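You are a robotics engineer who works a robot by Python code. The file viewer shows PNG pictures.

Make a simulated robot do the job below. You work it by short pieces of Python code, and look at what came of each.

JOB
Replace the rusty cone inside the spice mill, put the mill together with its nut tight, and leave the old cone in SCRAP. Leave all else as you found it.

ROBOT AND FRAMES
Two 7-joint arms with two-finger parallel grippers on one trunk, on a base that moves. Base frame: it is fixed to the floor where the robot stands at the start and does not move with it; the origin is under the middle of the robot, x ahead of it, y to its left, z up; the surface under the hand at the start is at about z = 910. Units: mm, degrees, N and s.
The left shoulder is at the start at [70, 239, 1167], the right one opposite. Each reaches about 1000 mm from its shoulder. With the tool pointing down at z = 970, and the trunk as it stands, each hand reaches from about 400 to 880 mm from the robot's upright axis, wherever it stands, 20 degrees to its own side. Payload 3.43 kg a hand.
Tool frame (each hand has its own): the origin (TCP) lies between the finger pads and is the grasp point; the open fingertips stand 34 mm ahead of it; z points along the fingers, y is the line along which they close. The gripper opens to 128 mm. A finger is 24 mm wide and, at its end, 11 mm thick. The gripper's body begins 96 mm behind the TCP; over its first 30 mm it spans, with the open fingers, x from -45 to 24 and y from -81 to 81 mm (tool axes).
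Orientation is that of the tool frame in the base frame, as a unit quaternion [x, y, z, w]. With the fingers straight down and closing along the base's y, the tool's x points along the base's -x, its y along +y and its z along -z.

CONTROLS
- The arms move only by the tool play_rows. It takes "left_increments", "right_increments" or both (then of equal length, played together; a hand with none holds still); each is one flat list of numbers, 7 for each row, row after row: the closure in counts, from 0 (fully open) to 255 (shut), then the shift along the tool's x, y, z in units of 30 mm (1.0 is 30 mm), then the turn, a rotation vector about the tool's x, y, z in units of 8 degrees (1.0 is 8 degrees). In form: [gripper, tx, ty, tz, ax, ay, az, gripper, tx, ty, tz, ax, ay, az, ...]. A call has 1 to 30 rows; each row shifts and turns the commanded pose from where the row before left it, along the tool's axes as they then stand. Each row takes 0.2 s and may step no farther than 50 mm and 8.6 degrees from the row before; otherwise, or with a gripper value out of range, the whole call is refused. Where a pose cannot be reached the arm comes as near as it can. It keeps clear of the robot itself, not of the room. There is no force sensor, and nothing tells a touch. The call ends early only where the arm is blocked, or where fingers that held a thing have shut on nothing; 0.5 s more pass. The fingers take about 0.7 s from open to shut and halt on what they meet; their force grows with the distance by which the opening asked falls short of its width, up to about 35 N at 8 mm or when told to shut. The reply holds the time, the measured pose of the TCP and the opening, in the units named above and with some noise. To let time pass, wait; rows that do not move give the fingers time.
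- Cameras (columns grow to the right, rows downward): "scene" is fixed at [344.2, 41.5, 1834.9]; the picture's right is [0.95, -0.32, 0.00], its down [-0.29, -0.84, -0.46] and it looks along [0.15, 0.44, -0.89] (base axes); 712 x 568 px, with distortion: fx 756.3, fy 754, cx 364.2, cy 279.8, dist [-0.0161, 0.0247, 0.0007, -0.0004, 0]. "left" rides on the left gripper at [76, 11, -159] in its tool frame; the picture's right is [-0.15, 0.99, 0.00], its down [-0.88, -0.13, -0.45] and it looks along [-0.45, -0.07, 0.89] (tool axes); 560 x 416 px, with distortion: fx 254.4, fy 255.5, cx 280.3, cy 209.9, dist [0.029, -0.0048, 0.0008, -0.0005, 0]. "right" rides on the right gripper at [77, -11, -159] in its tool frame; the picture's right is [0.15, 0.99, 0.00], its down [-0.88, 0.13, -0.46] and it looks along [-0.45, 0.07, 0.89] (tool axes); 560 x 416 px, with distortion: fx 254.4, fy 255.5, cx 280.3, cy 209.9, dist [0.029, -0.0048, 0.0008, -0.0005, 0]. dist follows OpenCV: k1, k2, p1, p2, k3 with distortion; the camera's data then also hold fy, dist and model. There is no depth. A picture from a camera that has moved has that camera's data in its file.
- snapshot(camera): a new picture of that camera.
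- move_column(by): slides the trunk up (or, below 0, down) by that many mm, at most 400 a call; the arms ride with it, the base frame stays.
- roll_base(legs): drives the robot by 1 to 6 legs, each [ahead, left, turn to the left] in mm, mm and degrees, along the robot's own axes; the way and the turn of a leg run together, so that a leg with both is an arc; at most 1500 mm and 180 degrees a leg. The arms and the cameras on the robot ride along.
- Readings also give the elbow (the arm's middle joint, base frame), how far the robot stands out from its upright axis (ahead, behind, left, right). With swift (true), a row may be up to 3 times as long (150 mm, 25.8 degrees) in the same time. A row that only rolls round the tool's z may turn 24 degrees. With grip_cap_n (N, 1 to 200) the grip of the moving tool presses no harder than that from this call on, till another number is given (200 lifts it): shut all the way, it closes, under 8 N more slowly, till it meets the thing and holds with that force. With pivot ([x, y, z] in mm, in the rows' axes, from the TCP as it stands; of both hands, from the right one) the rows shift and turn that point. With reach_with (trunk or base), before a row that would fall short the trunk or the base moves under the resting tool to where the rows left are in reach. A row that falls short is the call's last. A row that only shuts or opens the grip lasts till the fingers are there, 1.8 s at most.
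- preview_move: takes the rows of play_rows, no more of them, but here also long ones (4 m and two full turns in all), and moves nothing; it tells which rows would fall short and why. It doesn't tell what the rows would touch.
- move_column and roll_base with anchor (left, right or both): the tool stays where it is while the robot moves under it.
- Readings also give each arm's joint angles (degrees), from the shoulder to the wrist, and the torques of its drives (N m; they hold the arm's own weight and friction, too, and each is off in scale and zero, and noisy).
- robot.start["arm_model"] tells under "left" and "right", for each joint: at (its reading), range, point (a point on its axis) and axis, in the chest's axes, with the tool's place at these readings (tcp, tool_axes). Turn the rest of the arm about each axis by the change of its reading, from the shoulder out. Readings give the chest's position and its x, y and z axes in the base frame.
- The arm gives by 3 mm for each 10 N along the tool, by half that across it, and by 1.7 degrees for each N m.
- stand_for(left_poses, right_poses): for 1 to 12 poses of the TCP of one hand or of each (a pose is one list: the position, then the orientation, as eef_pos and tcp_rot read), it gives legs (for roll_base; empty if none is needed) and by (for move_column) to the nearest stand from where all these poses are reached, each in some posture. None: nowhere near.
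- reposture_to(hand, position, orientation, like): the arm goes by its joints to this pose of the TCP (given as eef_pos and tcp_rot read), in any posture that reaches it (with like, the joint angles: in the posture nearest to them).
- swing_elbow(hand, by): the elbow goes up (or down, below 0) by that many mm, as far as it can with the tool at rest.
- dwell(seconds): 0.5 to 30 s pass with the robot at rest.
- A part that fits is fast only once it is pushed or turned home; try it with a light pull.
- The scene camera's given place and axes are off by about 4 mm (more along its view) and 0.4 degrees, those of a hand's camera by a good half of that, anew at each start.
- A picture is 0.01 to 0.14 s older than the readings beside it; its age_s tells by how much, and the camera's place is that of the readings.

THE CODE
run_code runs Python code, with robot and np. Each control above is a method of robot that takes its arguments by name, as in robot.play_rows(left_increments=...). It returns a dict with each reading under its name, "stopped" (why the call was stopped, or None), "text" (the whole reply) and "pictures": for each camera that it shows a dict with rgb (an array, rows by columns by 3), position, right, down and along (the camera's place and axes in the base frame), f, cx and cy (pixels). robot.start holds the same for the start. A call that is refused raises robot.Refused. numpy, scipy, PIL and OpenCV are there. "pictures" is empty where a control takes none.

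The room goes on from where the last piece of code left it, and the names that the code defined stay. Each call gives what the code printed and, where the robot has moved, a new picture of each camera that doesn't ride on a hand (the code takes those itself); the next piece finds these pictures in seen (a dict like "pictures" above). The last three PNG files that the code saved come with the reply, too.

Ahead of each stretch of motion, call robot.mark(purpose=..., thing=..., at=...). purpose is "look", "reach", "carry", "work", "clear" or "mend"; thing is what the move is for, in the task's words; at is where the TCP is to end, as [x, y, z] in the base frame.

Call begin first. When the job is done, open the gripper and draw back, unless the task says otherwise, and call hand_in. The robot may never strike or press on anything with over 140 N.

Request:
begin()

```text
The code runs in /workdir/runs/start0.
clock: 0.0
left_eef_pos: [317.0, 415.3, 1245.1]
left_tcp_rot: [0.0, 1.0, -0.002, 0.0]
left_finger_gap: 128.0
left_joint angles: [16.7, 126.1, 14.9, 122.0, -42.8, 96.0, -146.0]
left_joint torques: [4.35, 13.23, 6.02, -7.32, 0.03, 0.04, 0.13]
left_elbow: [23.6, 581.6, 1429.7]
right_eef_pos: [443.2, 5.2, 1184.5]
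right_tcp_rot: [0.001, 1.0, 0.0, -0.001]
right_finger_gap: 128.1
right_joint angles: [107.1, 13.7, -68.2, 107.7, -65.2, 108.2, -78.7]
right_joint torques: [22.25, 1.26, 7.77, -2.97, 0.07, 0.01, -0.1]
right_elbow: [472.1, -313.8, 1301.5]
trunk travel left (down, up): [-648.0, 292.0]
robot x, y, heading: [1.9, 1.8, 0.1]
stands out: [549.0, 299.0, 671.0, 379.0]
chest position: [3.3, 2.1, 1167.3]
chest axes: [[1.0, 0.0, -0.0027], [0.0, 1.0, -0.0015], [0.0027, 0.0015, 1.0]]
at 0 s; pictures: scene
```

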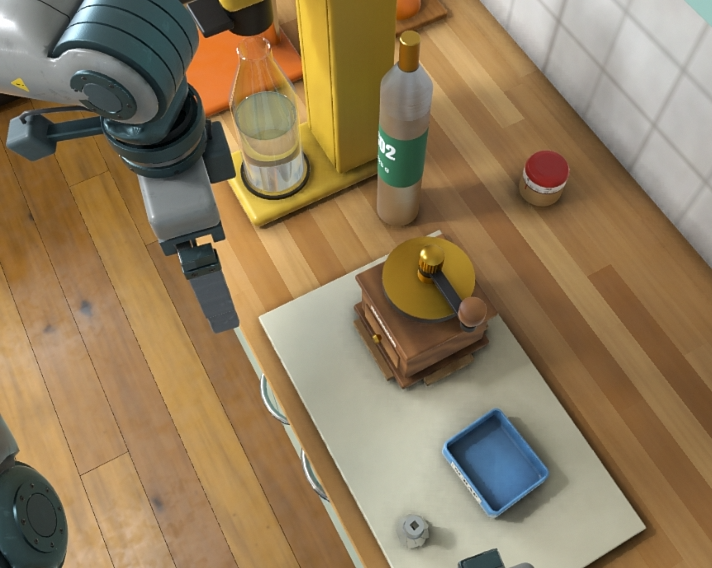

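```python
from PIL import Image
import cv2
print(robot.start.keys())
print(robot.start['text'])
def save(pic,name,scale=1,crop=None):
    im=Image.fromarray(pic['rgb'])
    if crop: im=im.crop(crop)
    if scale!=1: im=im.resize((int(im.width*scale),int(im.height*scale)),Image.BICUBIC)
    im.save(name)
P0={}
for c in ['scene','left','right']:
    r=robot.snapshot(camera=c)
    P0[c]=r['pictures'][c]
    print(c,{k:v for k,v in P0[c].items() if k!='rgb'})
save(P0['left'],'l.png',2);save(P0['right'],'r.png',2);save(P0['scene'],'s.png',4,(330,210,580,568))
print(robot.start['arm_model'])
```

```text
dict_keys(['stopped', 'text', 'clock', 'left_eef_pos', 'left_tcp_rot', 'left_finger_gap', 'left_joint angles', 'left_joint torques', 'left_elbow', 'right_eef_pos', 'right_tcp_rot', 'right_finger_gap', 'right_joint angles', 'right_joint torques', 'right_elbow', 'trunk travel left (down, up)', 'robot x, y, heading', 'stands out', 'chest position', 'chest axes', 'pictures', 'arm_model'])
clock: 0.0
left_eef_pos: [317.0, 415.3, 1245.1]
left_tcp_rot: [0.0, 1.0, -0.002, 0.0]
left_finger_gap: 128.0
left_joint angles: [16.7, 126.1, 14.9, 122.0, -42.8, 96.0, -146.0]
left_joint torques: [4.35, 13.23, 6.02, -7.32, 0.03, 0.04, 0.13]
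left_elbow: [23.6, 581.6, 1429.7]
right_eef_pos: [443.2, 5.2, 1184.5]
right_tcp_rot: [0.001, 1.0, 0.0, -0.001]
right_finger_gap: 128.1
right_joint angles: [107.1, 13.7, -68.2, 107.7, -65.2, 108.2, -78.7]
right_joint torques: [22.25, 1.26, 7.77, -2.97, 0.07, 0.01, -0.1]
right_elbow: [472.1, -313.8, 1301.5]
trunk travel left (down, up): [-648.0, 292.0]
robot x, y, heading: [1.9, 1.8, 0.1]
stands out: [549.0, 299.0, 671.0, 379.0]
chest position: [3.3, 2.1, 1167.3]
chest axes: [[1.0, 0.0, -0.0027], [0.0, 1.0, -0.0015], [0.0027, 0.0015, 1.0]]
scene {'position': array([ 344.2,   41.5, 1834.9]), 'right': array([ 0.9465, -0.3227,  0.    ]), 'down': array([-0.2863, -0.8399, -0.461 ]), 'along': array([ 0.1488,  0.4364, -0.8874]), 'f': 756.3, 'cx': 364.2, 'cy': 279.8, 'fy': 754.0, 'dist': array([-0.0161,  0.0247,  0.0007, -0.0004,  0.    ]), 'model': 'radial', 'age_s': 0.087}
left {'position': array([ 242.3,  427. , 1405.4]), 'right': array([ 0.1464,  0.9892, -0.    ]), 'down': array([ 0.8807, -0.1303,  0.4553]), 'along': array([ 0.4504, -0.0667, -0.8903]), 'f': 254.4, 'cx': 280.3, 'cy': 209.9, 'fy': 255.5, 'dist': array([ 0.029 , -0.0048,  0.0008, -0.0005,  0.    ]), 'model': 'radial', 'age_s': 0.086}
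right {'position': array([ 365.1,   -5.6, 1343.8]), 'right': array([-0.146 ,  0.9893, -0.0014]), 'down': array([0.8805, 0.1306, 0.4557]), 'along': array([ 0.4511,  0.0653, -0.8901]), 'f': 254.4, 'cx': 280.3, 'cy': 209.9, 'fy': 255.5, 'dist': array([ 0.029 , -0.0048,  0.0008, -0.0005,  0.    ]), 'model': 'radial', 'age_s': 0.104}
{'left': {'at': [16.71, 126.09, 14.85, 121.95, -42.8, 95.99, -146.02], 'range': [[-66.0, 170.0], [-23.0, 147.0], [-147.0, 147.0], [2.0, 144.0], [-164.0, 164.0], [-115.0, 115.0], [-172.0, 172.0]], 'point': [[66.8, 161.5, 0.8], [66.8, 237.6, 0.9], [44.8, 341.4, 73.5], [21.8, 578.5, 258.5], [120.8, 538.4, 294.0], [309.5, 411.1, 318.4], [309.8, 411.3, 263.4]], 'axis': [[0.0, -1.0, -0.0015], [0.957, -0.0004, 0.2901], [0.1709, -0.8073, -0.5649], [0.4719, 0.5704, -0.6723], [-0.8243, 0.5559, -0.1069], [0.5588, 0.8293, 0.0044], [-0.0046, -0.0022, 1.0]], 'slides': [False, False, False, False, False, False, False], 'tcp': [310.6, 411.6, 82.4], 'tool_axes': [[-1.0, -0.0001, -0.0046], [-0.0001, 1.0, 0.0022], [0.0046, 0.0022, -1.0]]}, 'right': {'at': [107.11, 13.74, -68.22, 107.69, -65.22, 108.19, -78.73], 'range': [[-66.0, 170.0], [-23.0, 147.0], [-147.0, 147.0], [2.0, 144.0], [-164.0, 164.0], [-115.0, 115.0], [-172.0, 172.0]], 'point': [[66.8, -165.1, 0.3], [66.8, -241.2, 0.2], [186.0, -271.8, 37.2], [467.5, -313.8, 137.3], [477.3, -212.0, 184.2], [434.7, 1.2, 256.1], [434.9, 1.3, 201.1]], 'axis': [[0.0, -1.0, -0.0015], [0.2969, 0.0015, -0.9549], [0.9276, -0.238, 0.288], [-0.3599, -0.3618, 0.86], [-0.1861, 0.9311, 0.3138], [-0.9809, -0.1944, -0.0048], [0.0044, 0.0027, -1.0]], 'slides': [False, False, False, False, False, False, False], 'tcp': [435.7, 1.8, 20.1], 'tool_axes': [[-1.0, 0.001, -0.0044], [0.001, 1.0, 0.0027], [0.0044, 0.0027, -1.0]]}}
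at 0 s; pictures: l.png, r.png, s.png
```

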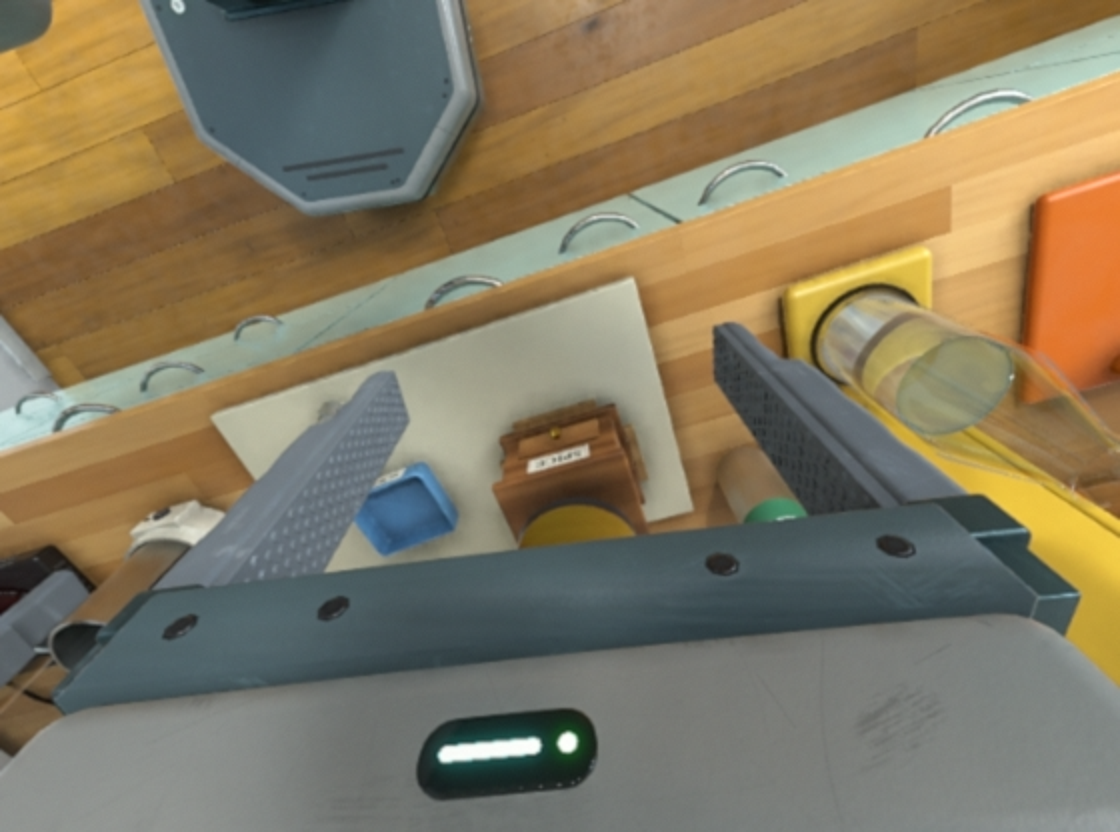

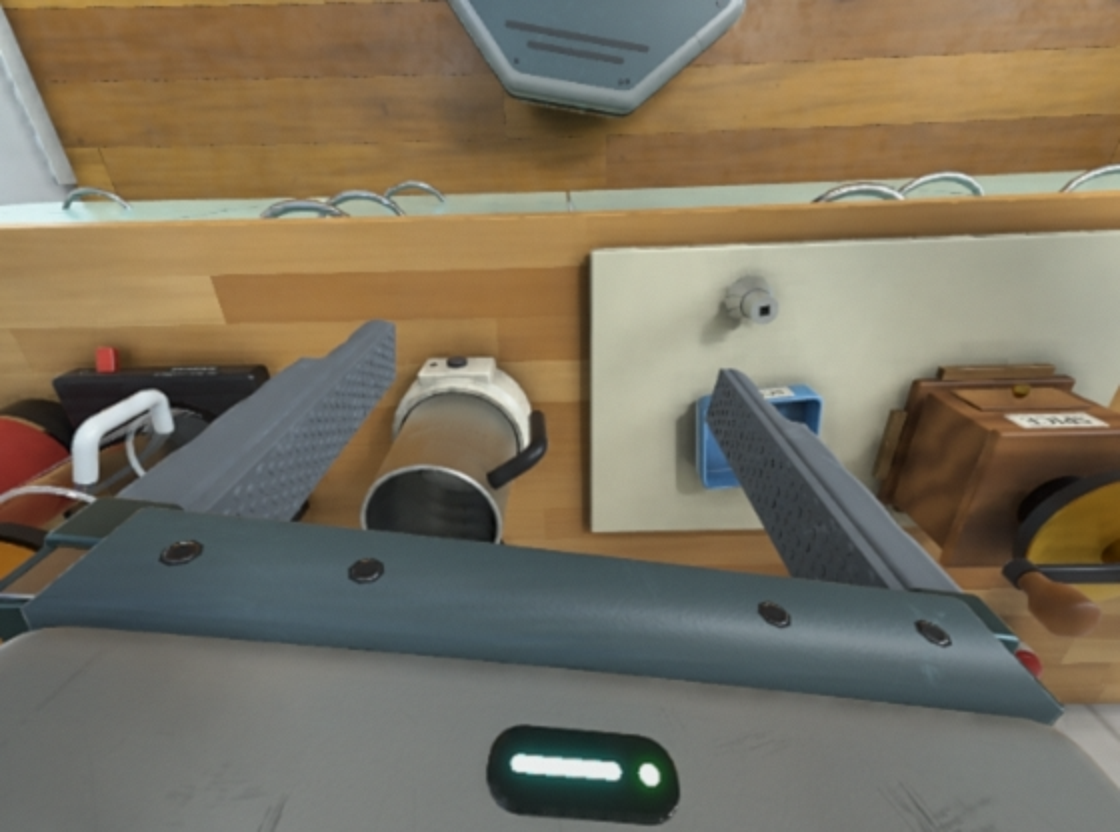

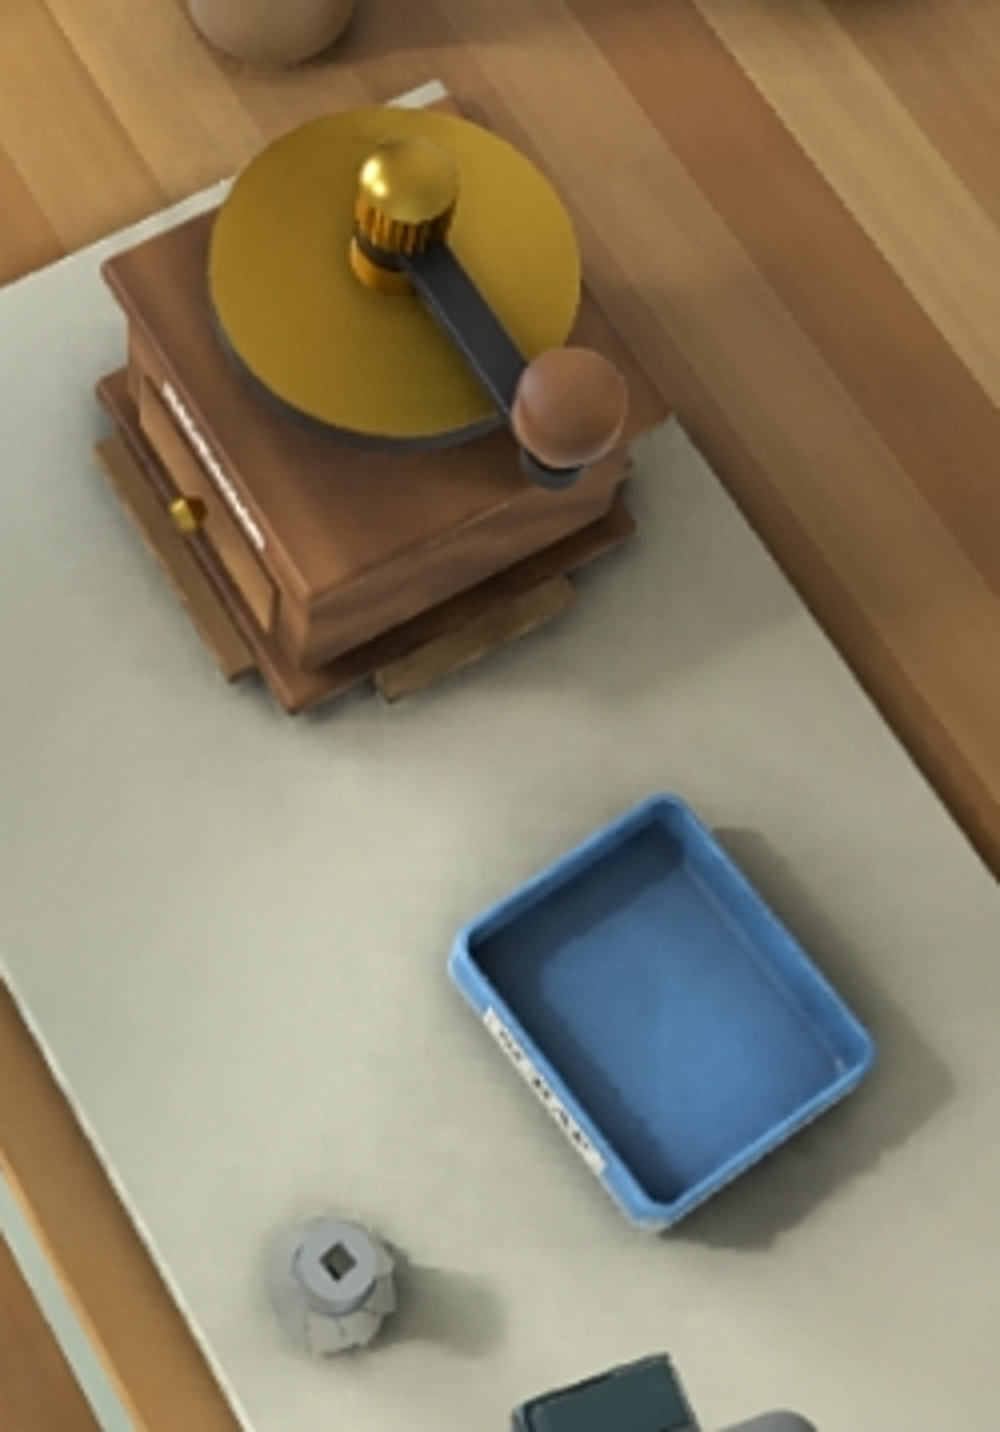

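```python
from scipy.spatial.transform import Rotation as Rot
def K(p): return np.array([[p['f'],0,p['cx']],[0,p.get('fy',p['f']),p['cy']],[0,0,1.]])
def Rc(p):
    M=np.array([p['right'],p['down'],p['along']],float)
    U,S,Vt=np.linalg.svd(M); return U@Vt
def ray(p,uv):
    n=cv2.undistortPoints(np.array([[uv]],float),K(p),np.array(p['dist'],float))[0,0]
    d=Rc(p).T@np.array([n[0],n[1],1.]); return np.array(p['position'],float),d/np.linalg.norm(d)
def atz(p,uv,z):
    o,d=ray(p,uv); return o+d*(z-o[2])/d[2]
def proj(p,X):
    X=np.atleast_2d(np.array(X,float)); Xc=(X-p['position'])@Rc(p).T
    uv,_=cv2.projectPoints(Xc,np.zeros(3),np.zeros(3),K(p),np.array(p['dist'],float)); return uv[:,0]
def tri(obs):
    A=np.zeros((3,3));b=np.zeros(3)
    for p,uv in obs:
        o,d=ray(p,uv); M=np.eye(3)-np.outer(d,d); A+=M;b+=M@o
    X=np.linalg.solve(A,b)
    return X,[np.round(proj(p,X)[0]-uv,1) for p,uv in obs]
def avg(c,n=6):
    ps=[robot.snapshot(camera=c)['pictures'][c] for i in range(n)]
    p=dict(ps[-1]); p['rgb']=np.mean([q['rgb'].astype(float) for q in ps],0).round().astype(np.uint8)
    for k in ['position','right','down','along']: p[k]=np.mean([q[k] for q in ps],0)
    return p
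from PIL import ImageDraw
def zoom(p,name,crop,s,grid=10,pts=None,lines=None,gamma=1):
    a=p['rgb']
    if gamma!=1: a=(255*(a/255.)**gamma).astype(np.uint8)
    im=Image.fromarray(a).crop(crop); im=im.resize((im.width*s,im.height*s),Image.BICUBIC)
    d=ImageDraw.Draw(im)
    f=lambda u,v:((u-crop[0]+.5)*s,(v-crop[1]+.5)*s)
    if grid:
        for u in range(-(-crop[0]//grid)*grid,crop[2],grid):
            x=f(u,0)[0]; d.line([x,0,x,8],fill='red'); d.text((x+2,8),str(u),fill='red')
        for v in range(-(-crop[1]//grid)*grid,crop[3],grid):
            y=f(0,v)[1]; d.line([0,y,8,y],fill='red'); d.text((10,y-5),str(v),fill='red')
    if pts is not None:
        for u,v in pts:
            x,y=f(u,v); d.ellipse([x-2,y-2,x+2,y+2],fill='red')
    if lines is not None:
        for L in lines: d.line([f(u,v) for u,v in L],fill='cyan',width=1)
    im.save(name)
np.set_printoptions(precision=2,suppress=True)
for c in P0: P0[c]=avg(c)
zoom(P0['scene'],'s.png',(345,225,505,395),7)
zoom(P0['right'],'r.png',(340,120,560,330),5)
zoom(P0['left'],'l.png',(140,170,360,290),5)
```

```text
at 0 s; pictures: s.png, r.png, l.png
```

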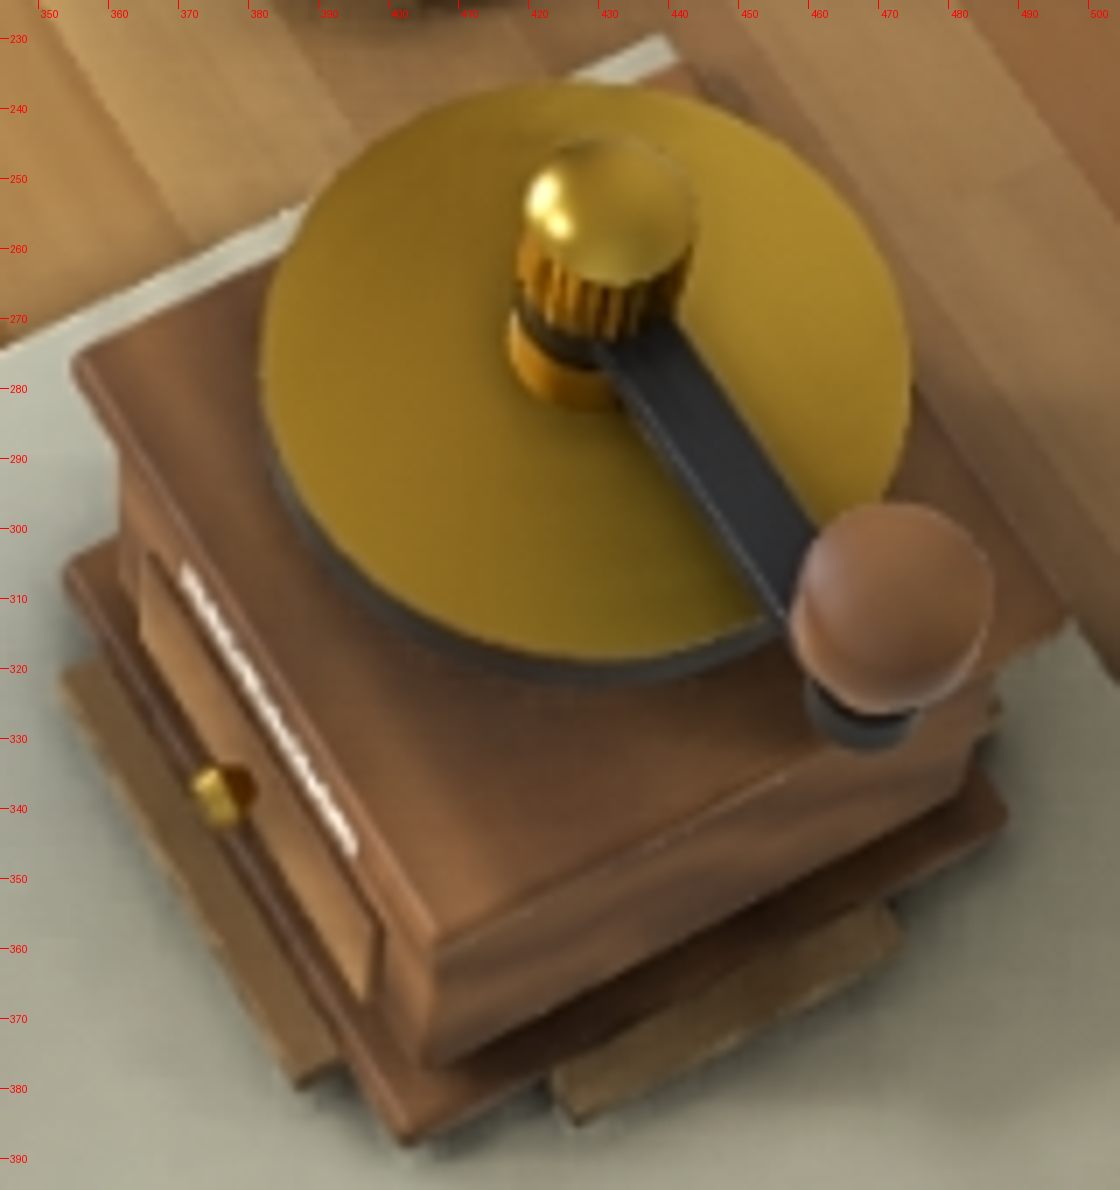

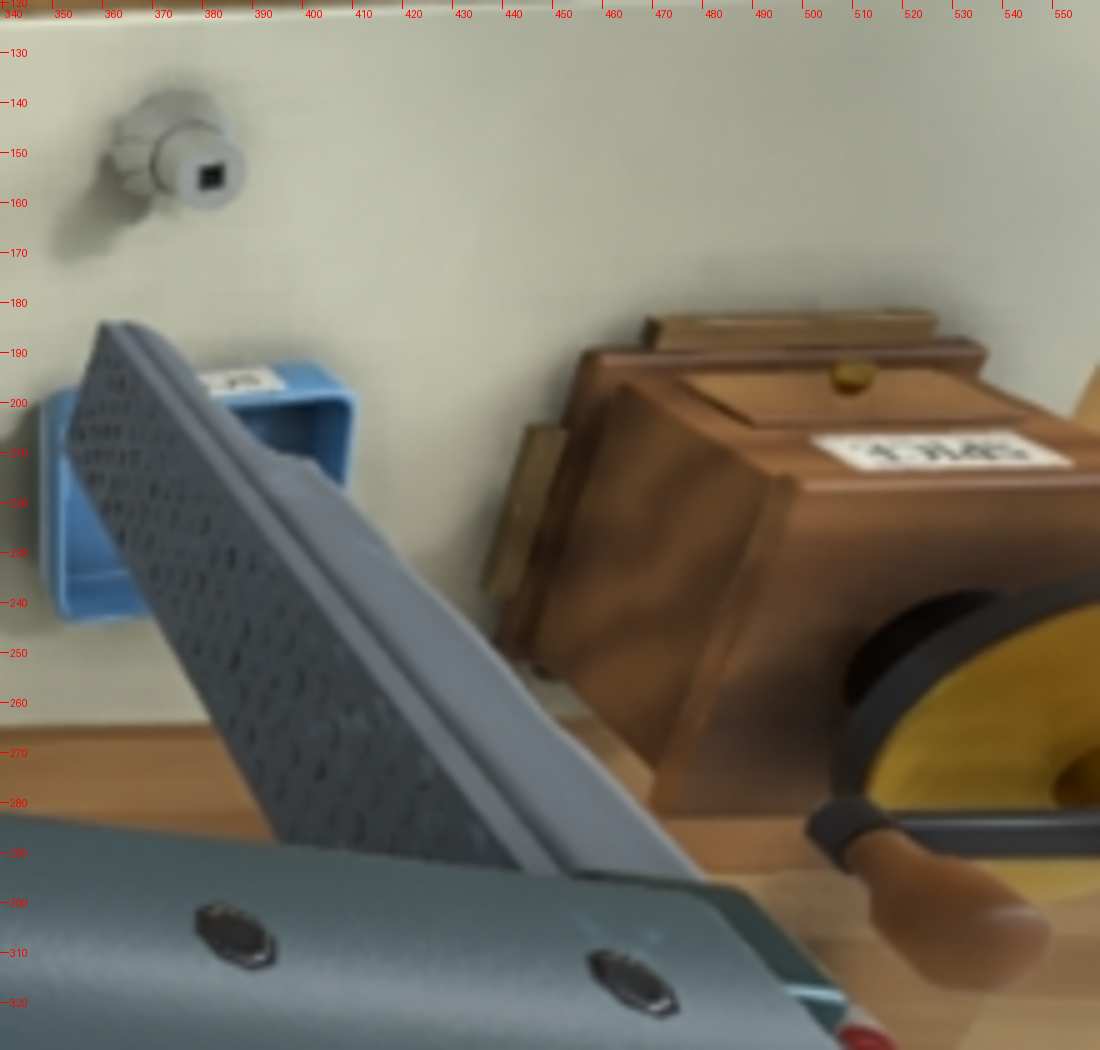

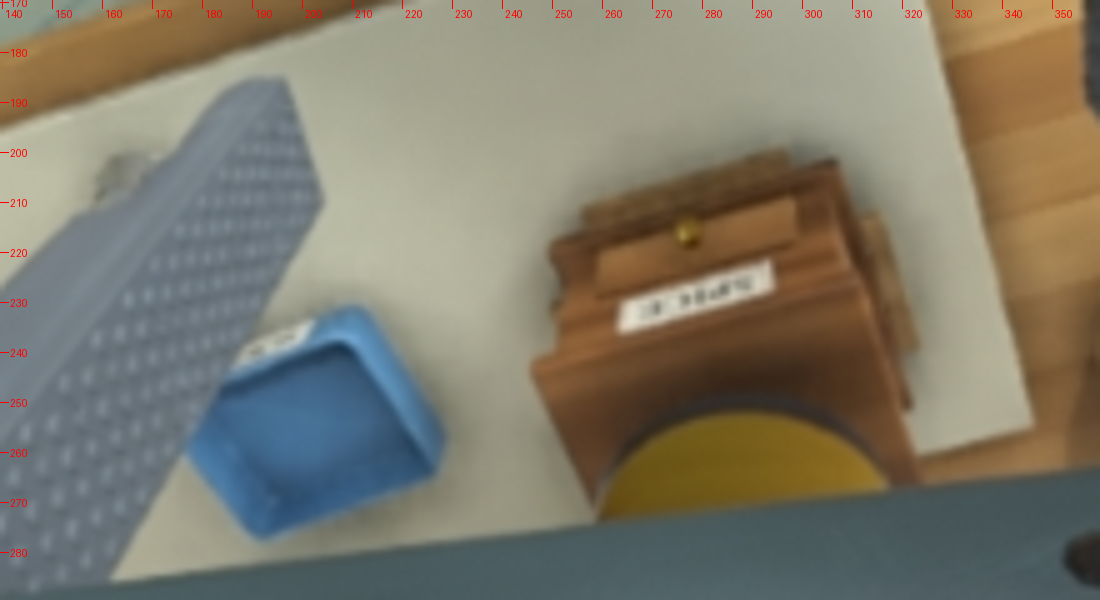

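```python
S,L,R=P0['scene'],P0['left'],P0['right']
print('drawer knob',tri([(S,(376,338)),(R,(510,195)),(L,(277.3,216.2))]))
print('top near right corner',tri([(S,(407,359)),(R,(498.5,216.5)),(L,(246,243.5))]))
print('top near left corner',tri([(S,(355,276.5)),(L,(310.5,226.5))]))
print('top far right corner',tri([(S,(497,313)),(R,(470,282.5))]))
print('mat near left',tri([(S,(259.5,317.5)),(L,(316.5,138.5))]))
print('mat far left',tri([(S,(439,229.5)),(L,(346,254.5))]))
print('mat far right',tri([(S,(646,527)),(R,(295.5,265.5))]))
print('mat near right',tri([(L,(106,207)),(R,(295.5,125))]))
print('cone top',tri([(S,(414,525)),(R,(381.8,154.8))]))
print('crank knob',tri([(S,(472,310)),(R,(538,308))]))
print('crank end',tri([(S,(467.5,324)),(R,(510,286))]))
print('lid hub',tri([(S,(428.5,274)),(R,(562,277))]))
zoom(S,'s.png',(390,500,440,560),16,5)
zoom(R,'r.png',(350,130,400,175),18,5)
zoom(S,'l.png',(430,400,560,530),8)
```

```text
drawer knob (array([478.69, 386.51, 961.1 ]), [array([1. , 1.2]), array([1.1, 0.6]), array([ 0.3, -0.6])])
top near right corner (array([ 494.17,  327.15, 1021.04]), [array([0.5, 0.9]), array([0.8, 0.6]), array([ 0.2, -0.5])])
top near left corner (array([ 470.32,  445.08, 1030.86]), [array([ 0.2, -0.3]), array([-0.2, -0.2])])
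top far right corner (array([ 617.78,  350.45, 1015.7 ]), [array([0.6, 0.1]), array([ 0.3, -0.3])])
mat near left (array([347.76, 478.5 , 928.97]), [array([ 0.1, -0.1]), array([-0.1, -0.1])])
mat far left (array([618.79, 525.25, 931.49]), [array([-0.3,  1.4]), array([0.7, 0.5])])
mat far right (array([703.63,  76.34, 920.85]), [array([0.2, 0.2]), array([ 0.2, -0. ])])
mat near right (array([427.22,  27.68, 918.32]), [array([-0.2, -0.3]), array([0. , 0.4])])
cone top (array([443.75, 160.73, 961.65]), [array([ 0.2, -0. ]), array([ 0.1, -0.1])])
crank knob (array([ 555.79,  320.12, 1128.32]), [array([-0.9, -0.1]), array([-0.7,  0.5])])
crank end (array([ 557.14,  320.3 , 1091.21]), [array([0.4, 0. ]), array([ 0.3, -0.2])])
lid hub (array([ 543.9 ,  398.44, 1074.95]), [array([0.6, 0. ]), array([ 0.5, -0.4])])
at 0 s; pictures: s.png, r.png, l.png
```

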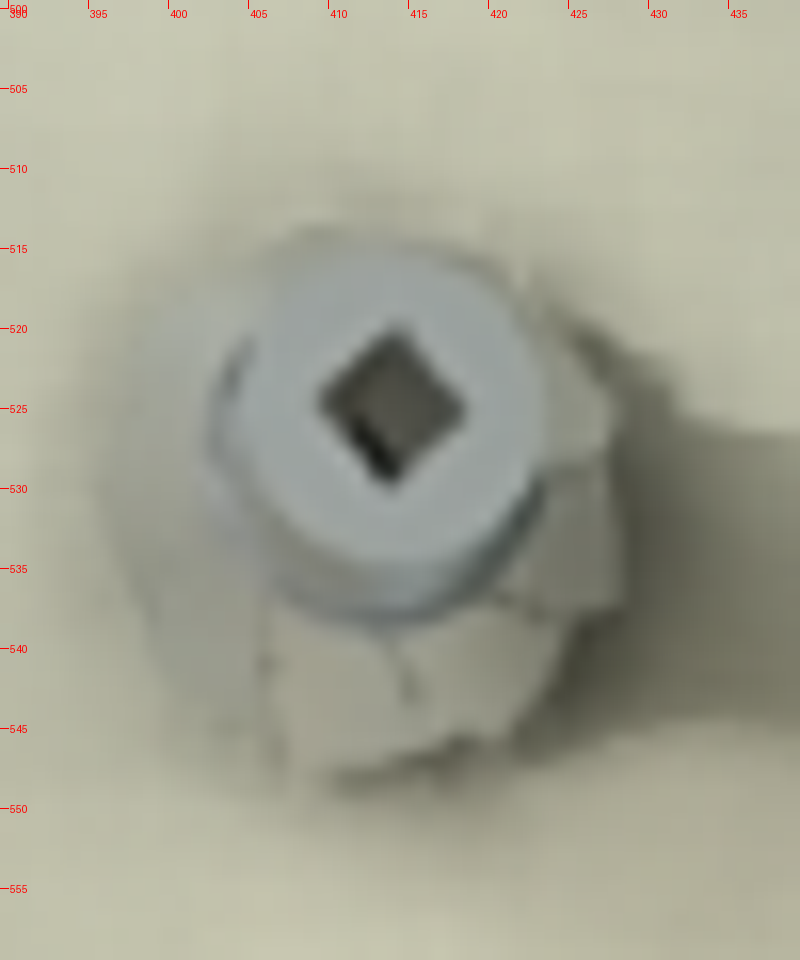

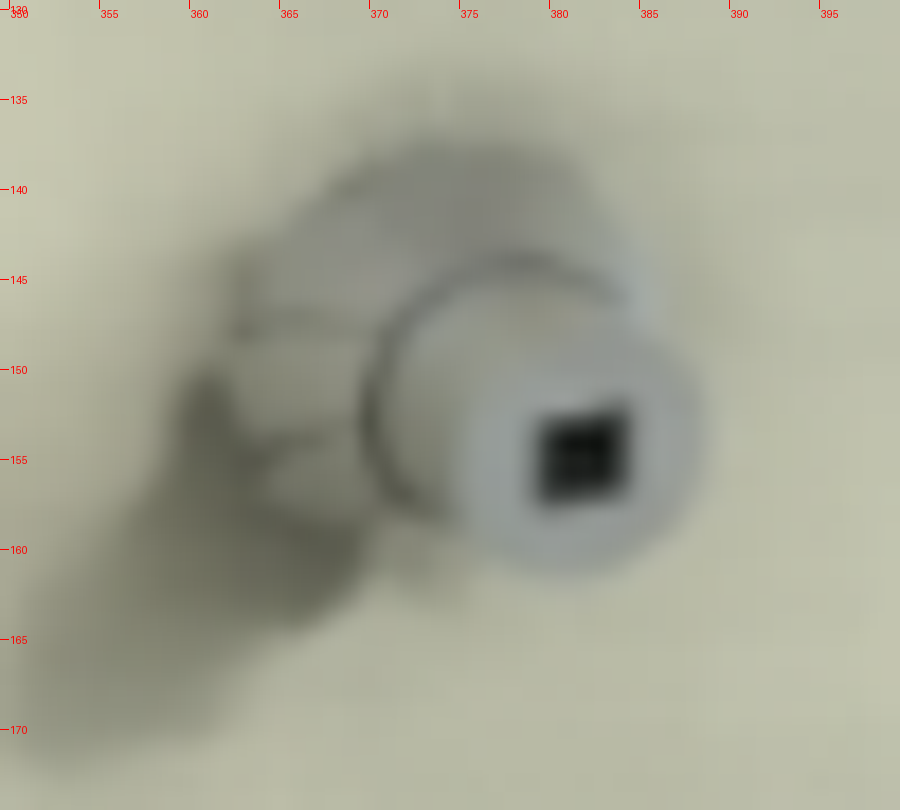

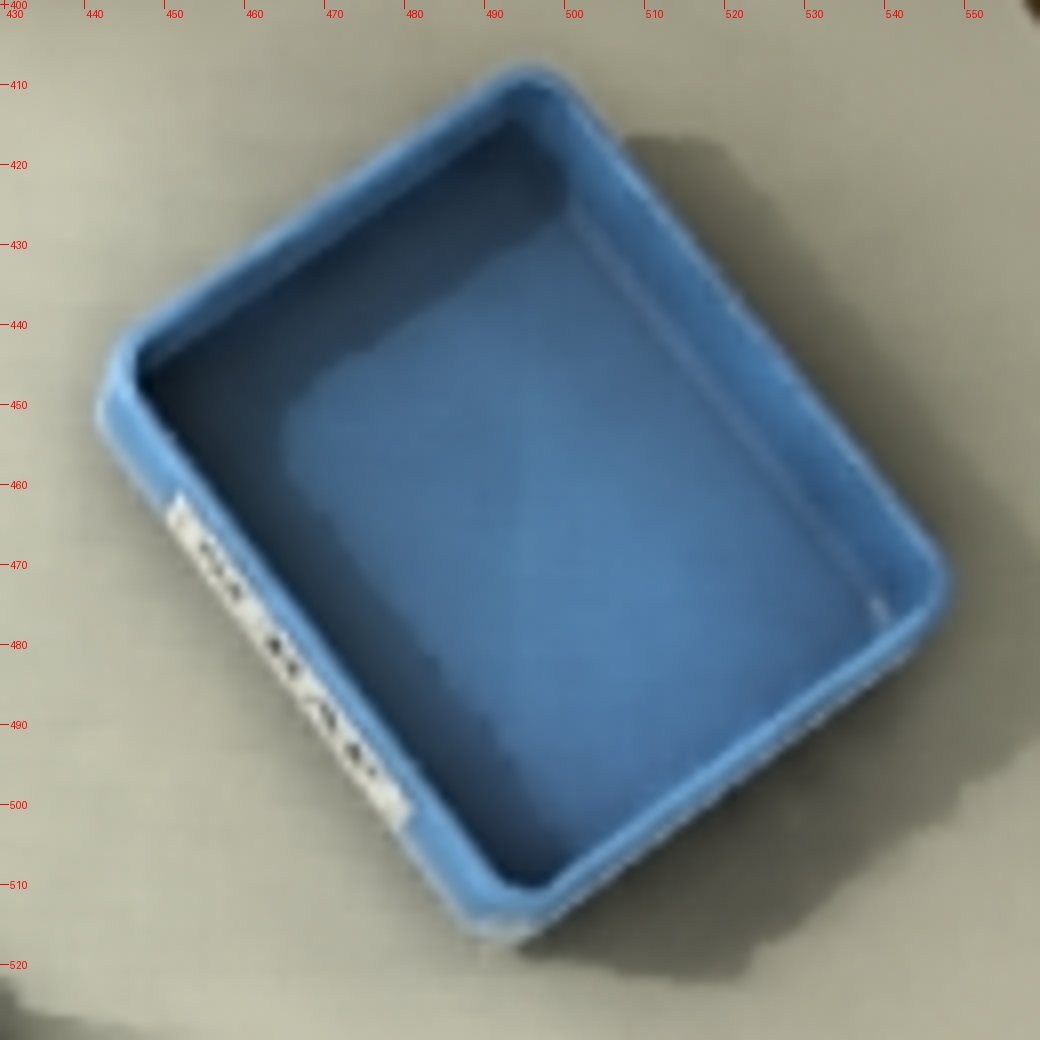

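```python
print('CO2 base',atz(S,(398,206),912), tri([(S,(398,206)),(L,(373,238))]))
b=atz(S,(398,206),912)
for z in [1200,1250,1280,1300]: print(z,proj(S,[b[0],b[1],z]))
print('soda base corners',atz(S,(260,226),915),atz(S,(378,176),915),'column',atz(S,(338,172),935))
print('tray rim',[atz(S,uv,950) for uv in [(443,443),(496,406),(550,472),(494,514)]])
print('tray tri',tri([(S,(445,443.5)),(R,(410,199.5)),(L,(210,237.5))]), tri([(S,(547,472)),(R,(352,242.5))]))
print('mat',[atz(S,uv,918) for uv in [(259.5,317.5),(439,229.5),(646,527)]])

def Rdown(yaw): return Rot.from_euler('z',yaw,degrees=True)*Rot.from_quat([0,1,0,0])
def yaw_of(q):
    y=Rot.from_quat(q).apply([0,1,0]); return np.degrees(np.arctan2(-y[0],y[1]))
def state(n=1):
    rs=[robot.snapshot(camera='left') for i in range(n)]
    return rs
r=robot.snapshot(camera='left'); print(r.keys()); print(r['text'])
def mkrows(p,Rr,poses):
    rows=[]
    for (g,q,Q) in poses:
        t=Rr.inv().apply(np.array(q)-p)/30; a=(Rr.inv()*Q).as_rotvec(degrees=True)/8
        rows+= [float(g)]+[float(x) for x in t]+[float(x) for x in a]
        p=np.array(q,float);Rr=Q
    return rows
p0=np.array(robot.start['left_eef_pos']);R0=Rot.from_quat(robot.start['left_tcp_rot'])
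for y0 in [0,10]:
    pv=robot.preview_move(left_increments=mkrows(p0,R0,[(150,[543,398,1200],Rdown(y0)),(150,[543,398,1135],Rdown(y0))]+[(150,[543,398,1135],Rdown(y0+k*60)) for k in range(1,6)]))
    print(pv['text'])
```

```text
CO2 base [584.33 593.98 912.  ] (array([579.65, 582.98, 931.83]), [array([ 0.1, -0.6]), array([-0.3, -0.2])])
1200 [[408.21  64.75]]
1250 [[410.64  31.07]]
1280 [[412.23   9.  ]]
1300 [[413.35  -6.57]]
soda base corners [385.95 623.72 915.  ] [573.67 651.33 915.  ] column [516.14 663.44 935.  ]
tray rim [array([510.46, 239.46, 950.  ]), array([588.16, 261.15, 950.  ]), array([615.94, 167.07, 950.  ]), array([535.19, 144.3 , 950.  ])]
tray tri (array([512.64, 236.98, 952.5 ]), [array([0.7, 0.3]), array([0.5, 0.5]), array([-0.1, -0.6])]) (array([615.42, 168.37, 943.28]), [array([0.9, 0.4]), array([ 0.5, -0.3])])
mat [array([347.65, 483.67, 918.  ]), array([624.16, 534.42, 918.  ]), array([704.61,  76.78, 918.  ])]
dict_keys(['stopped', 'text', 'taken', 'pictures'])
taken
every row is in reach
every row is in reach
at 0 s; pictures: scene
```

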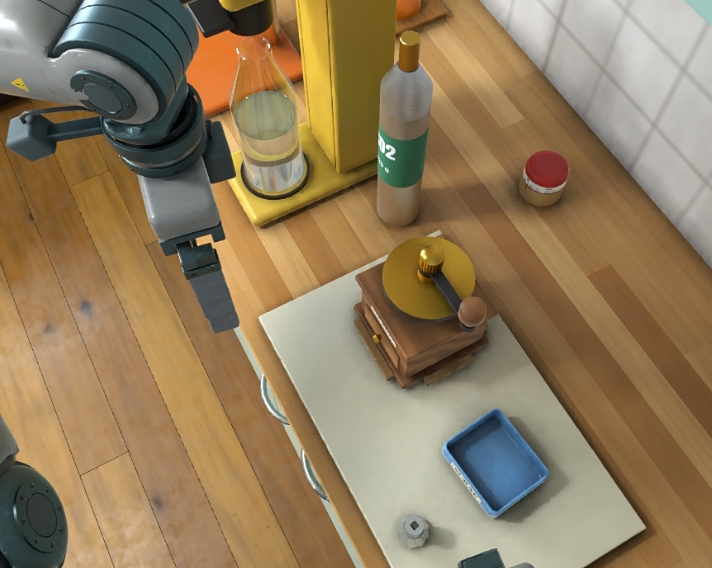

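```python
CMD={'left':[p0.copy(),Rdown(0),0.0],'right':[np.array(robot.start['right_eef_pos']),Rdown(0),0.0]}
CMD['left'][1]=R0
YAW={'left':0.0}
LOG=[]
def cnt(gap): return float(np.clip(255*(1-gap/128.),0,255))
def show(r,h='left'):
    q=r[h+'_tcp_rot']; z=Rot.from_quat(q).apply([0,0,1])
    print('t',r['clock'],'stop',r['stopped'],'pos',r[h+'_eef_pos'],'cmd',CMD[h][0],'yaw %.2f'%yaw_of(q),'tilt',np.degrees(z[:2]),'gap',r[h+'_finger_gap'])
    print('   j',r[h+'_joint angles'],'tq',r[h+'_joint torques'],'elbow',r[h+'_elbow'],'chest',r['chest position'])
def play(poses,rposes=None,**kw):
    args={}
    if poses: args['left_increments']=mkrows(CMD['left'][0],CMD['left'][1],poses)
    if rposes: args['right_increments']=mkrows(CMD['right'][0],CMD['right'][1],rposes)
    r=robot.play_rows(**args,**kw)
    if poses: CMD['left']=[np.array(poses[-1][1],float),poses[-1][2],poses[-1][0]]
    if rposes: CMD['right']=[np.array(rposes[-1][1],float),rposes[-1][2],rposes[-1][0]]
    LOG.append(r); show(r)
    if r['stopped']: print(r['text'])
    return r
def line(to,yaw=None,g=None,n=None,frm=None,yaw0=None,g0=None,step=35,ease=True):
    p=CMD['left'][0] if frm is None else np.array(frm,float); to=np.array(to,float)
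    y0=YAW['left'] if yaw0 is None else yaw0; y1=y0 if yaw is None else yaw
    g0=CMD['left'][2] if g0 is None else g0; g1=g0 if g is None else g
    if n is None: n=int(max(1,np.ceil(np.linalg.norm(to-p)/step),np.ceil(abs(y1-y0)/6.5)))
    out=[]
    for i in range(1,n+1):
        s=i/n
        if ease: s=0.5*s+0.5*(0.5-0.5*np.cos(np.pi*s))
        out.append((g0+(g1-g0)*i/n,p+(to-p)*s,Rdown(y0+(y1-y0)*s)))
    YAW['left']=y1
    return out
robot.mark(purpose='reach',thing='nut',at=[543,398,1134])
r=play(line([460,404,1228],g=cnt(80)))
A1=avg('left'); rA1=r
r=play(line([543,398,1185],g=cnt(56)))
A2=avg('left'); rA2=r
print(r['text'])
save(A1,'l.png',2);save(A2,'r.png',2)
```

```text
t 2.4 stop None pos [459.0, 400.6, 1232.1] cmd [ 460.  404. 1228.] yaw 0.11 tilt [-0.11  0.11] gap 80.0
   j [-10.4, 131.7, 27.5, 106.8, -47.5, 89.0, -149.3] tq [12.5, 12.93, 7.48, -6.74, 0.11, 0.09, 0.15] elbow [151.8, 549.9, 1454.0] chest [3.4, 1.2, 1168.2]
t 3.7 stop None pos [540.3, 397.4, 1190.0] cmd [ 543.  398. 1185.] yaw -0.00 tilt [-0.23  0.23] gap 56.0
   j [-26.0, 133.7, 34.6, 97.7, -52.1, 85.9, -150.8] tq [16.15, 11.46, 7.49, -6.26, -0.04, -0.07, 0.17] elbow [227.9, 535.2, 1434.4] chest [3.5, 1.2, 1168.7]
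clock: 3.7
left_eef_pos: [540.3, 397.4, 1190.0]
left_tcp_rot: [0.0, 1.0, 0.002, -0.002]
left_finger_gap: 56.0
left_joint angles: [-26.0, 133.7, 34.6, 97.7, -52.1, 85.9, -150.8]
left_joint torques: [16.15, 11.46, 7.49, -6.26, -0.04, -0.07, 0.17]
left_elbow: [227.9, 535.2, 1434.4]
right_eef_pos: [440.9, 6.3, 1185.4]
right_tcp_rot: [0.0, 1.0, -0.001, -0.001]
right_finger_gap: 128.1
right_joint angles: [107.2, 13.7, -68.2, 107.8, -65.1, 108.2, -78.5]
right_joint torques: [22.04, 1.82, 7.54, -3.97, 0.13, 0.03, -0.09]
right_elbow: [472.5, -311.6, 1308.0]
left joints allow a turn about the tool's z of: [30.0, -330.0]
trunk travel left (down, up): [-648.0, 292.0]
robot x, y, heading: [1.9, 1.8, 0.1]
stands out: [594.0, 299.0, 626.0, 379.0]
chest position: [3.5, 1.2, 1168.7]
chest axes: [[1.0, 0.0001, -0.0033], [-0.0001, 1.0, -0.0014], [0.0033, 0.0014, 1.0]]
at 4 s; pictures: scene, l.png, r.png
```

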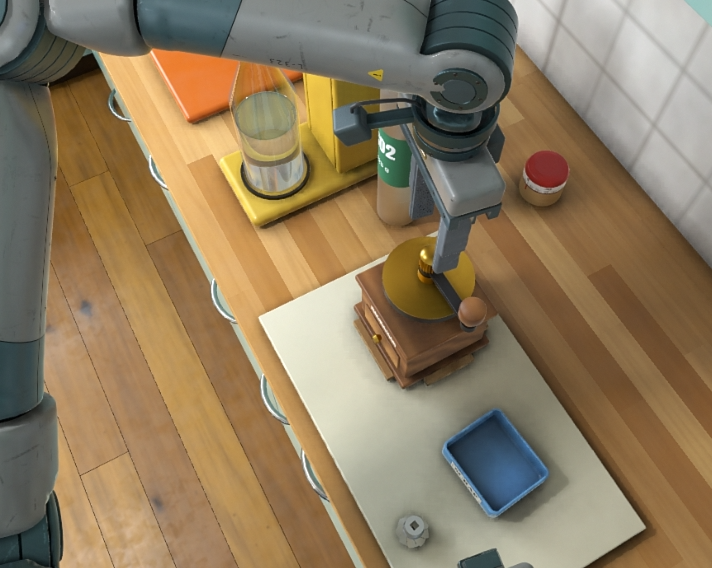

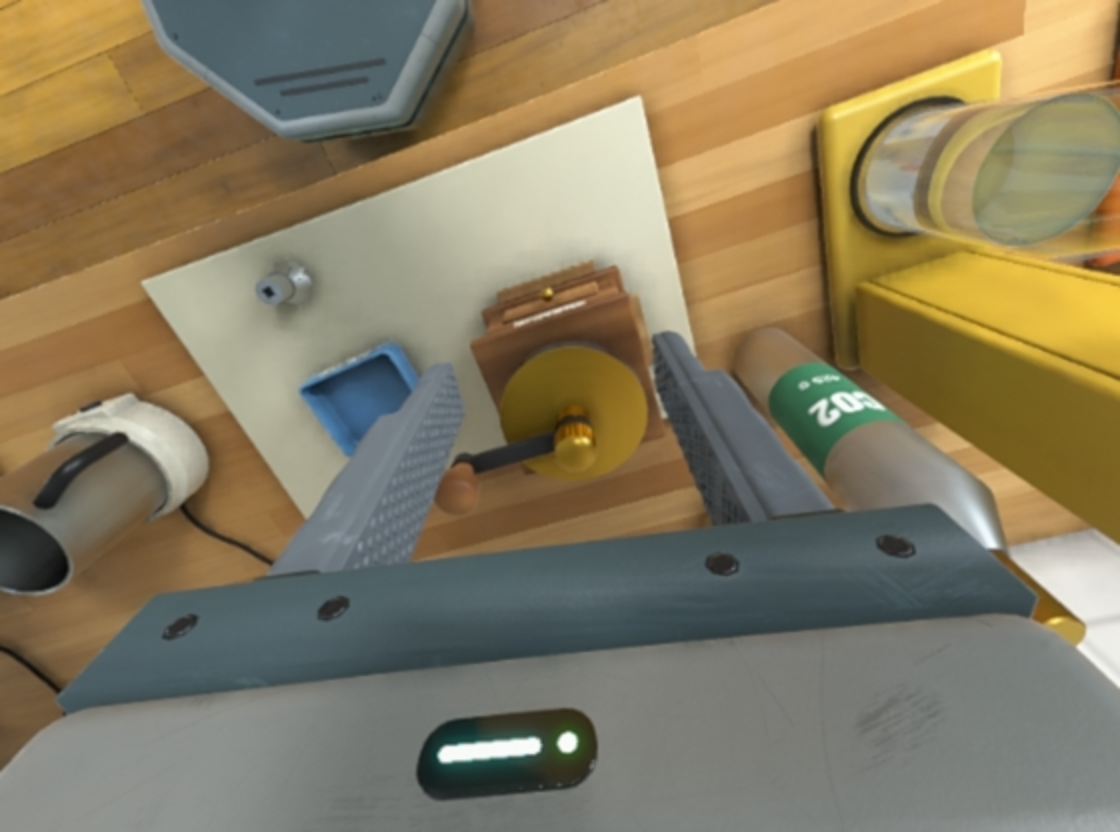

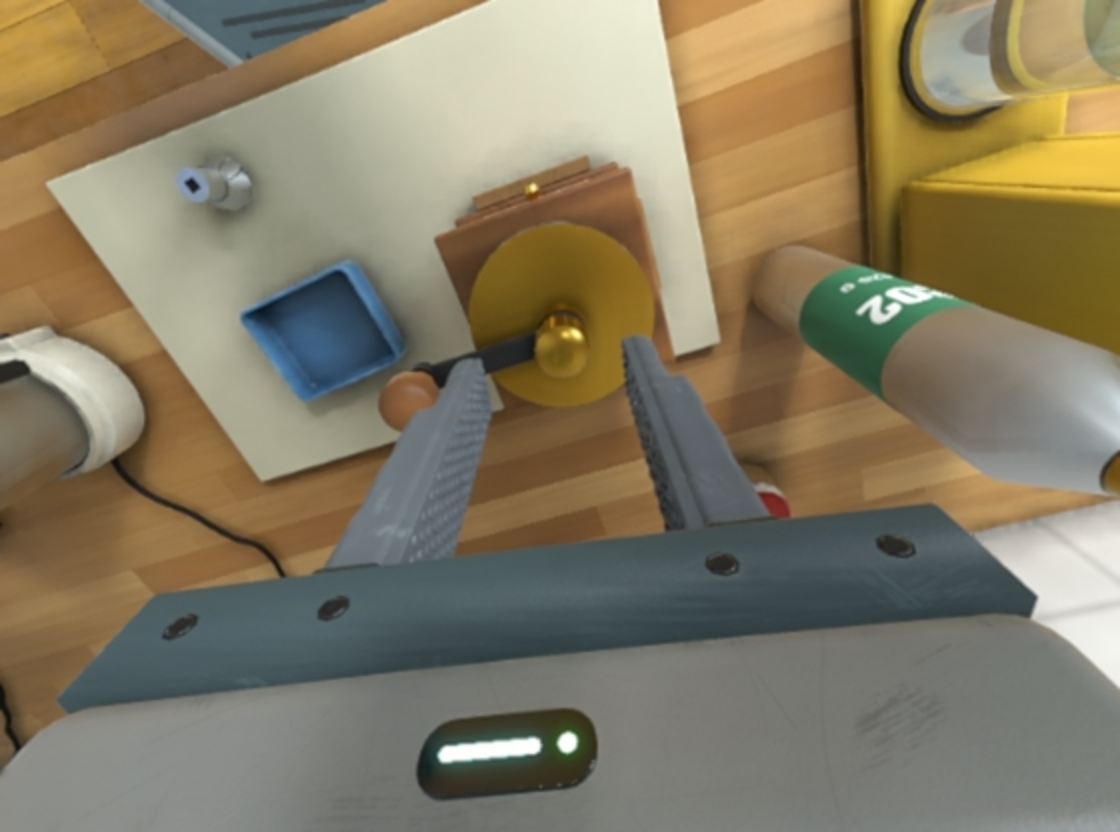

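```python
import time
t=time.time()
ps=[robot.snapshot(camera='left') for i in range(12)]
print(time.time()-t, ps[0]['taken'])
for q in ps: 
    p=q['pictures']['left']; print(p['position'],p['right']*100,p['along']*100,p['age_s'])
for P,rr in [(P0['left'],robot.start),(A1,rA1),(A2,rA2)]:
    Q=Rot.from_quat(rr['left_tcp_rot'])
    print(P['position'],Q.inv().apply(P['position']-rr['left_eef_pos']), Q.inv().apply(Rc(P))*100)
```

```text
3.2706003189086914 
[ 466.7  407.8 1349.4] [14.6  98.93  0.45] [ 44.83  -6.2  -89.18] 0.086
[ 466.7  407.8 1349.4] [14.6  98.93  0.45] [ 44.83  -6.2  -89.18] 0.086
[ 466.7  407.8 1349.4] [14.6  98.93  0.45] [ 44.83  -6.2  -89.18] 0.086
[ 466.7  407.8 1349.4] [14.6  98.93  0.45] [ 44.83  -6.2  -89.18] 0.086
[ 466.7  407.8 1349.4] [14.6  98.93  0.45] [ 44.83  -6.2  -89.18] 0.086
[ 466.7  407.8 1349.4] [14.6  98.93  0.45] [ 44.83  -6.2  -89.18] 0.086
[ 466.7  407.8 1349.4] [14.6  98.93  0.45] [ 44.83  -6.2  -89.18] 0.086
[ 466.7  407.8 1349.4] [14.6  98.93  0.45] [ 44.83  -6.2  -89.18] 0.086
[ 466.7  407.8 1349.4] [14.6  98.93  0.45] [ 44.83  -6.2  -89.18] 0.086
[ 466.7  407.8 1349.4] [14.6  98.93  0.45] [ 44.83  -6.2  -89.18] 0.086
[ 466.7  407.8 1349.4] [14.6  98.93  0.45] [ 44.83  -6.2  -89.18] 0.086
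[ 466.7  407.8 1349.4] [14.6  98.93  0.45] [ 44.83  -6.2  -89.18] 0.086
[ 242.3  427.  1405.4] [  74.7    11.06 -160.35] [[-14.64  98.92  -0.39]
 [-88.07 -13.21 -45.48]
 [-45.04  -6.31  89.06]]
[ 383.   410.6 1391.7] [  76.3    10.47 -159.43] [[-14.71  98.91   0.01]
 [-88.01 -13.08 -45.64]
 [-45.14  -6.72  88.98]]
[ 466.7  407.8 1349.4] [  74.24   11.04 -159.06] [[-14.6   98.93  -0.12]
 [-88.01 -13.04 -45.66]
 [-45.19  -6.56  88.97]]
at 4 s; pictures: none, as the robot has not moved
```

```python
print([np.abs(ps[0]['pictures']['left']['rgb'].astype(int)-q['pictures']['left']['rgb']).mean() for q in ps])
print(np.abs(A2['rgb'].astype(int)-ps[0]['pictures']['left']['rgb']).mean())
R1=robot.snapshot(camera='right')['pictures']['right']
for p in [P0['right'],R1]: print(p['position'],p['right']*100,p['along']*100)
print(rA1['right_eef_pos'],rA1['right_tcp_rot'],rA1['right_joint angles'])
zoom(A1,'l.png',(205,120,345,265),8)
zoom(A2,'r.png',(180,70,350,225),7)
```

```text
[np.float64(0.0), np.float64(4.380073832417582), np.float64(11.385053228021977), np.float64(1.2847427312271062), np.float64(5.264624828296704), np.float64(1.1508399152930402), np.float64(6.548654990842491), np.float64(0.9989053914835165), np.float64(8.74253663003663), np.float64(2.3721254006410257), np.float64(2.4472298534798536), np.float64(15.604036458333333)]
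0.6326307806776557
[ 365.1   -5.6 1343.8] [-14.6   98.93  -0.14] [ 45.11   6.53 -89.01]
[ 364.9   -4.5 1345. ] [-14.44  98.95  -0.15] [ 45.06   6.44 -89.04]
[443.1, 5.3, 1184.8] [0.001, 1.0, -0.001, -0.001] [107.2, 13.7, -68.2, 107.7, -65.1, 108.2, -78.6]
at 4 s; pictures: l.png, r.png
```

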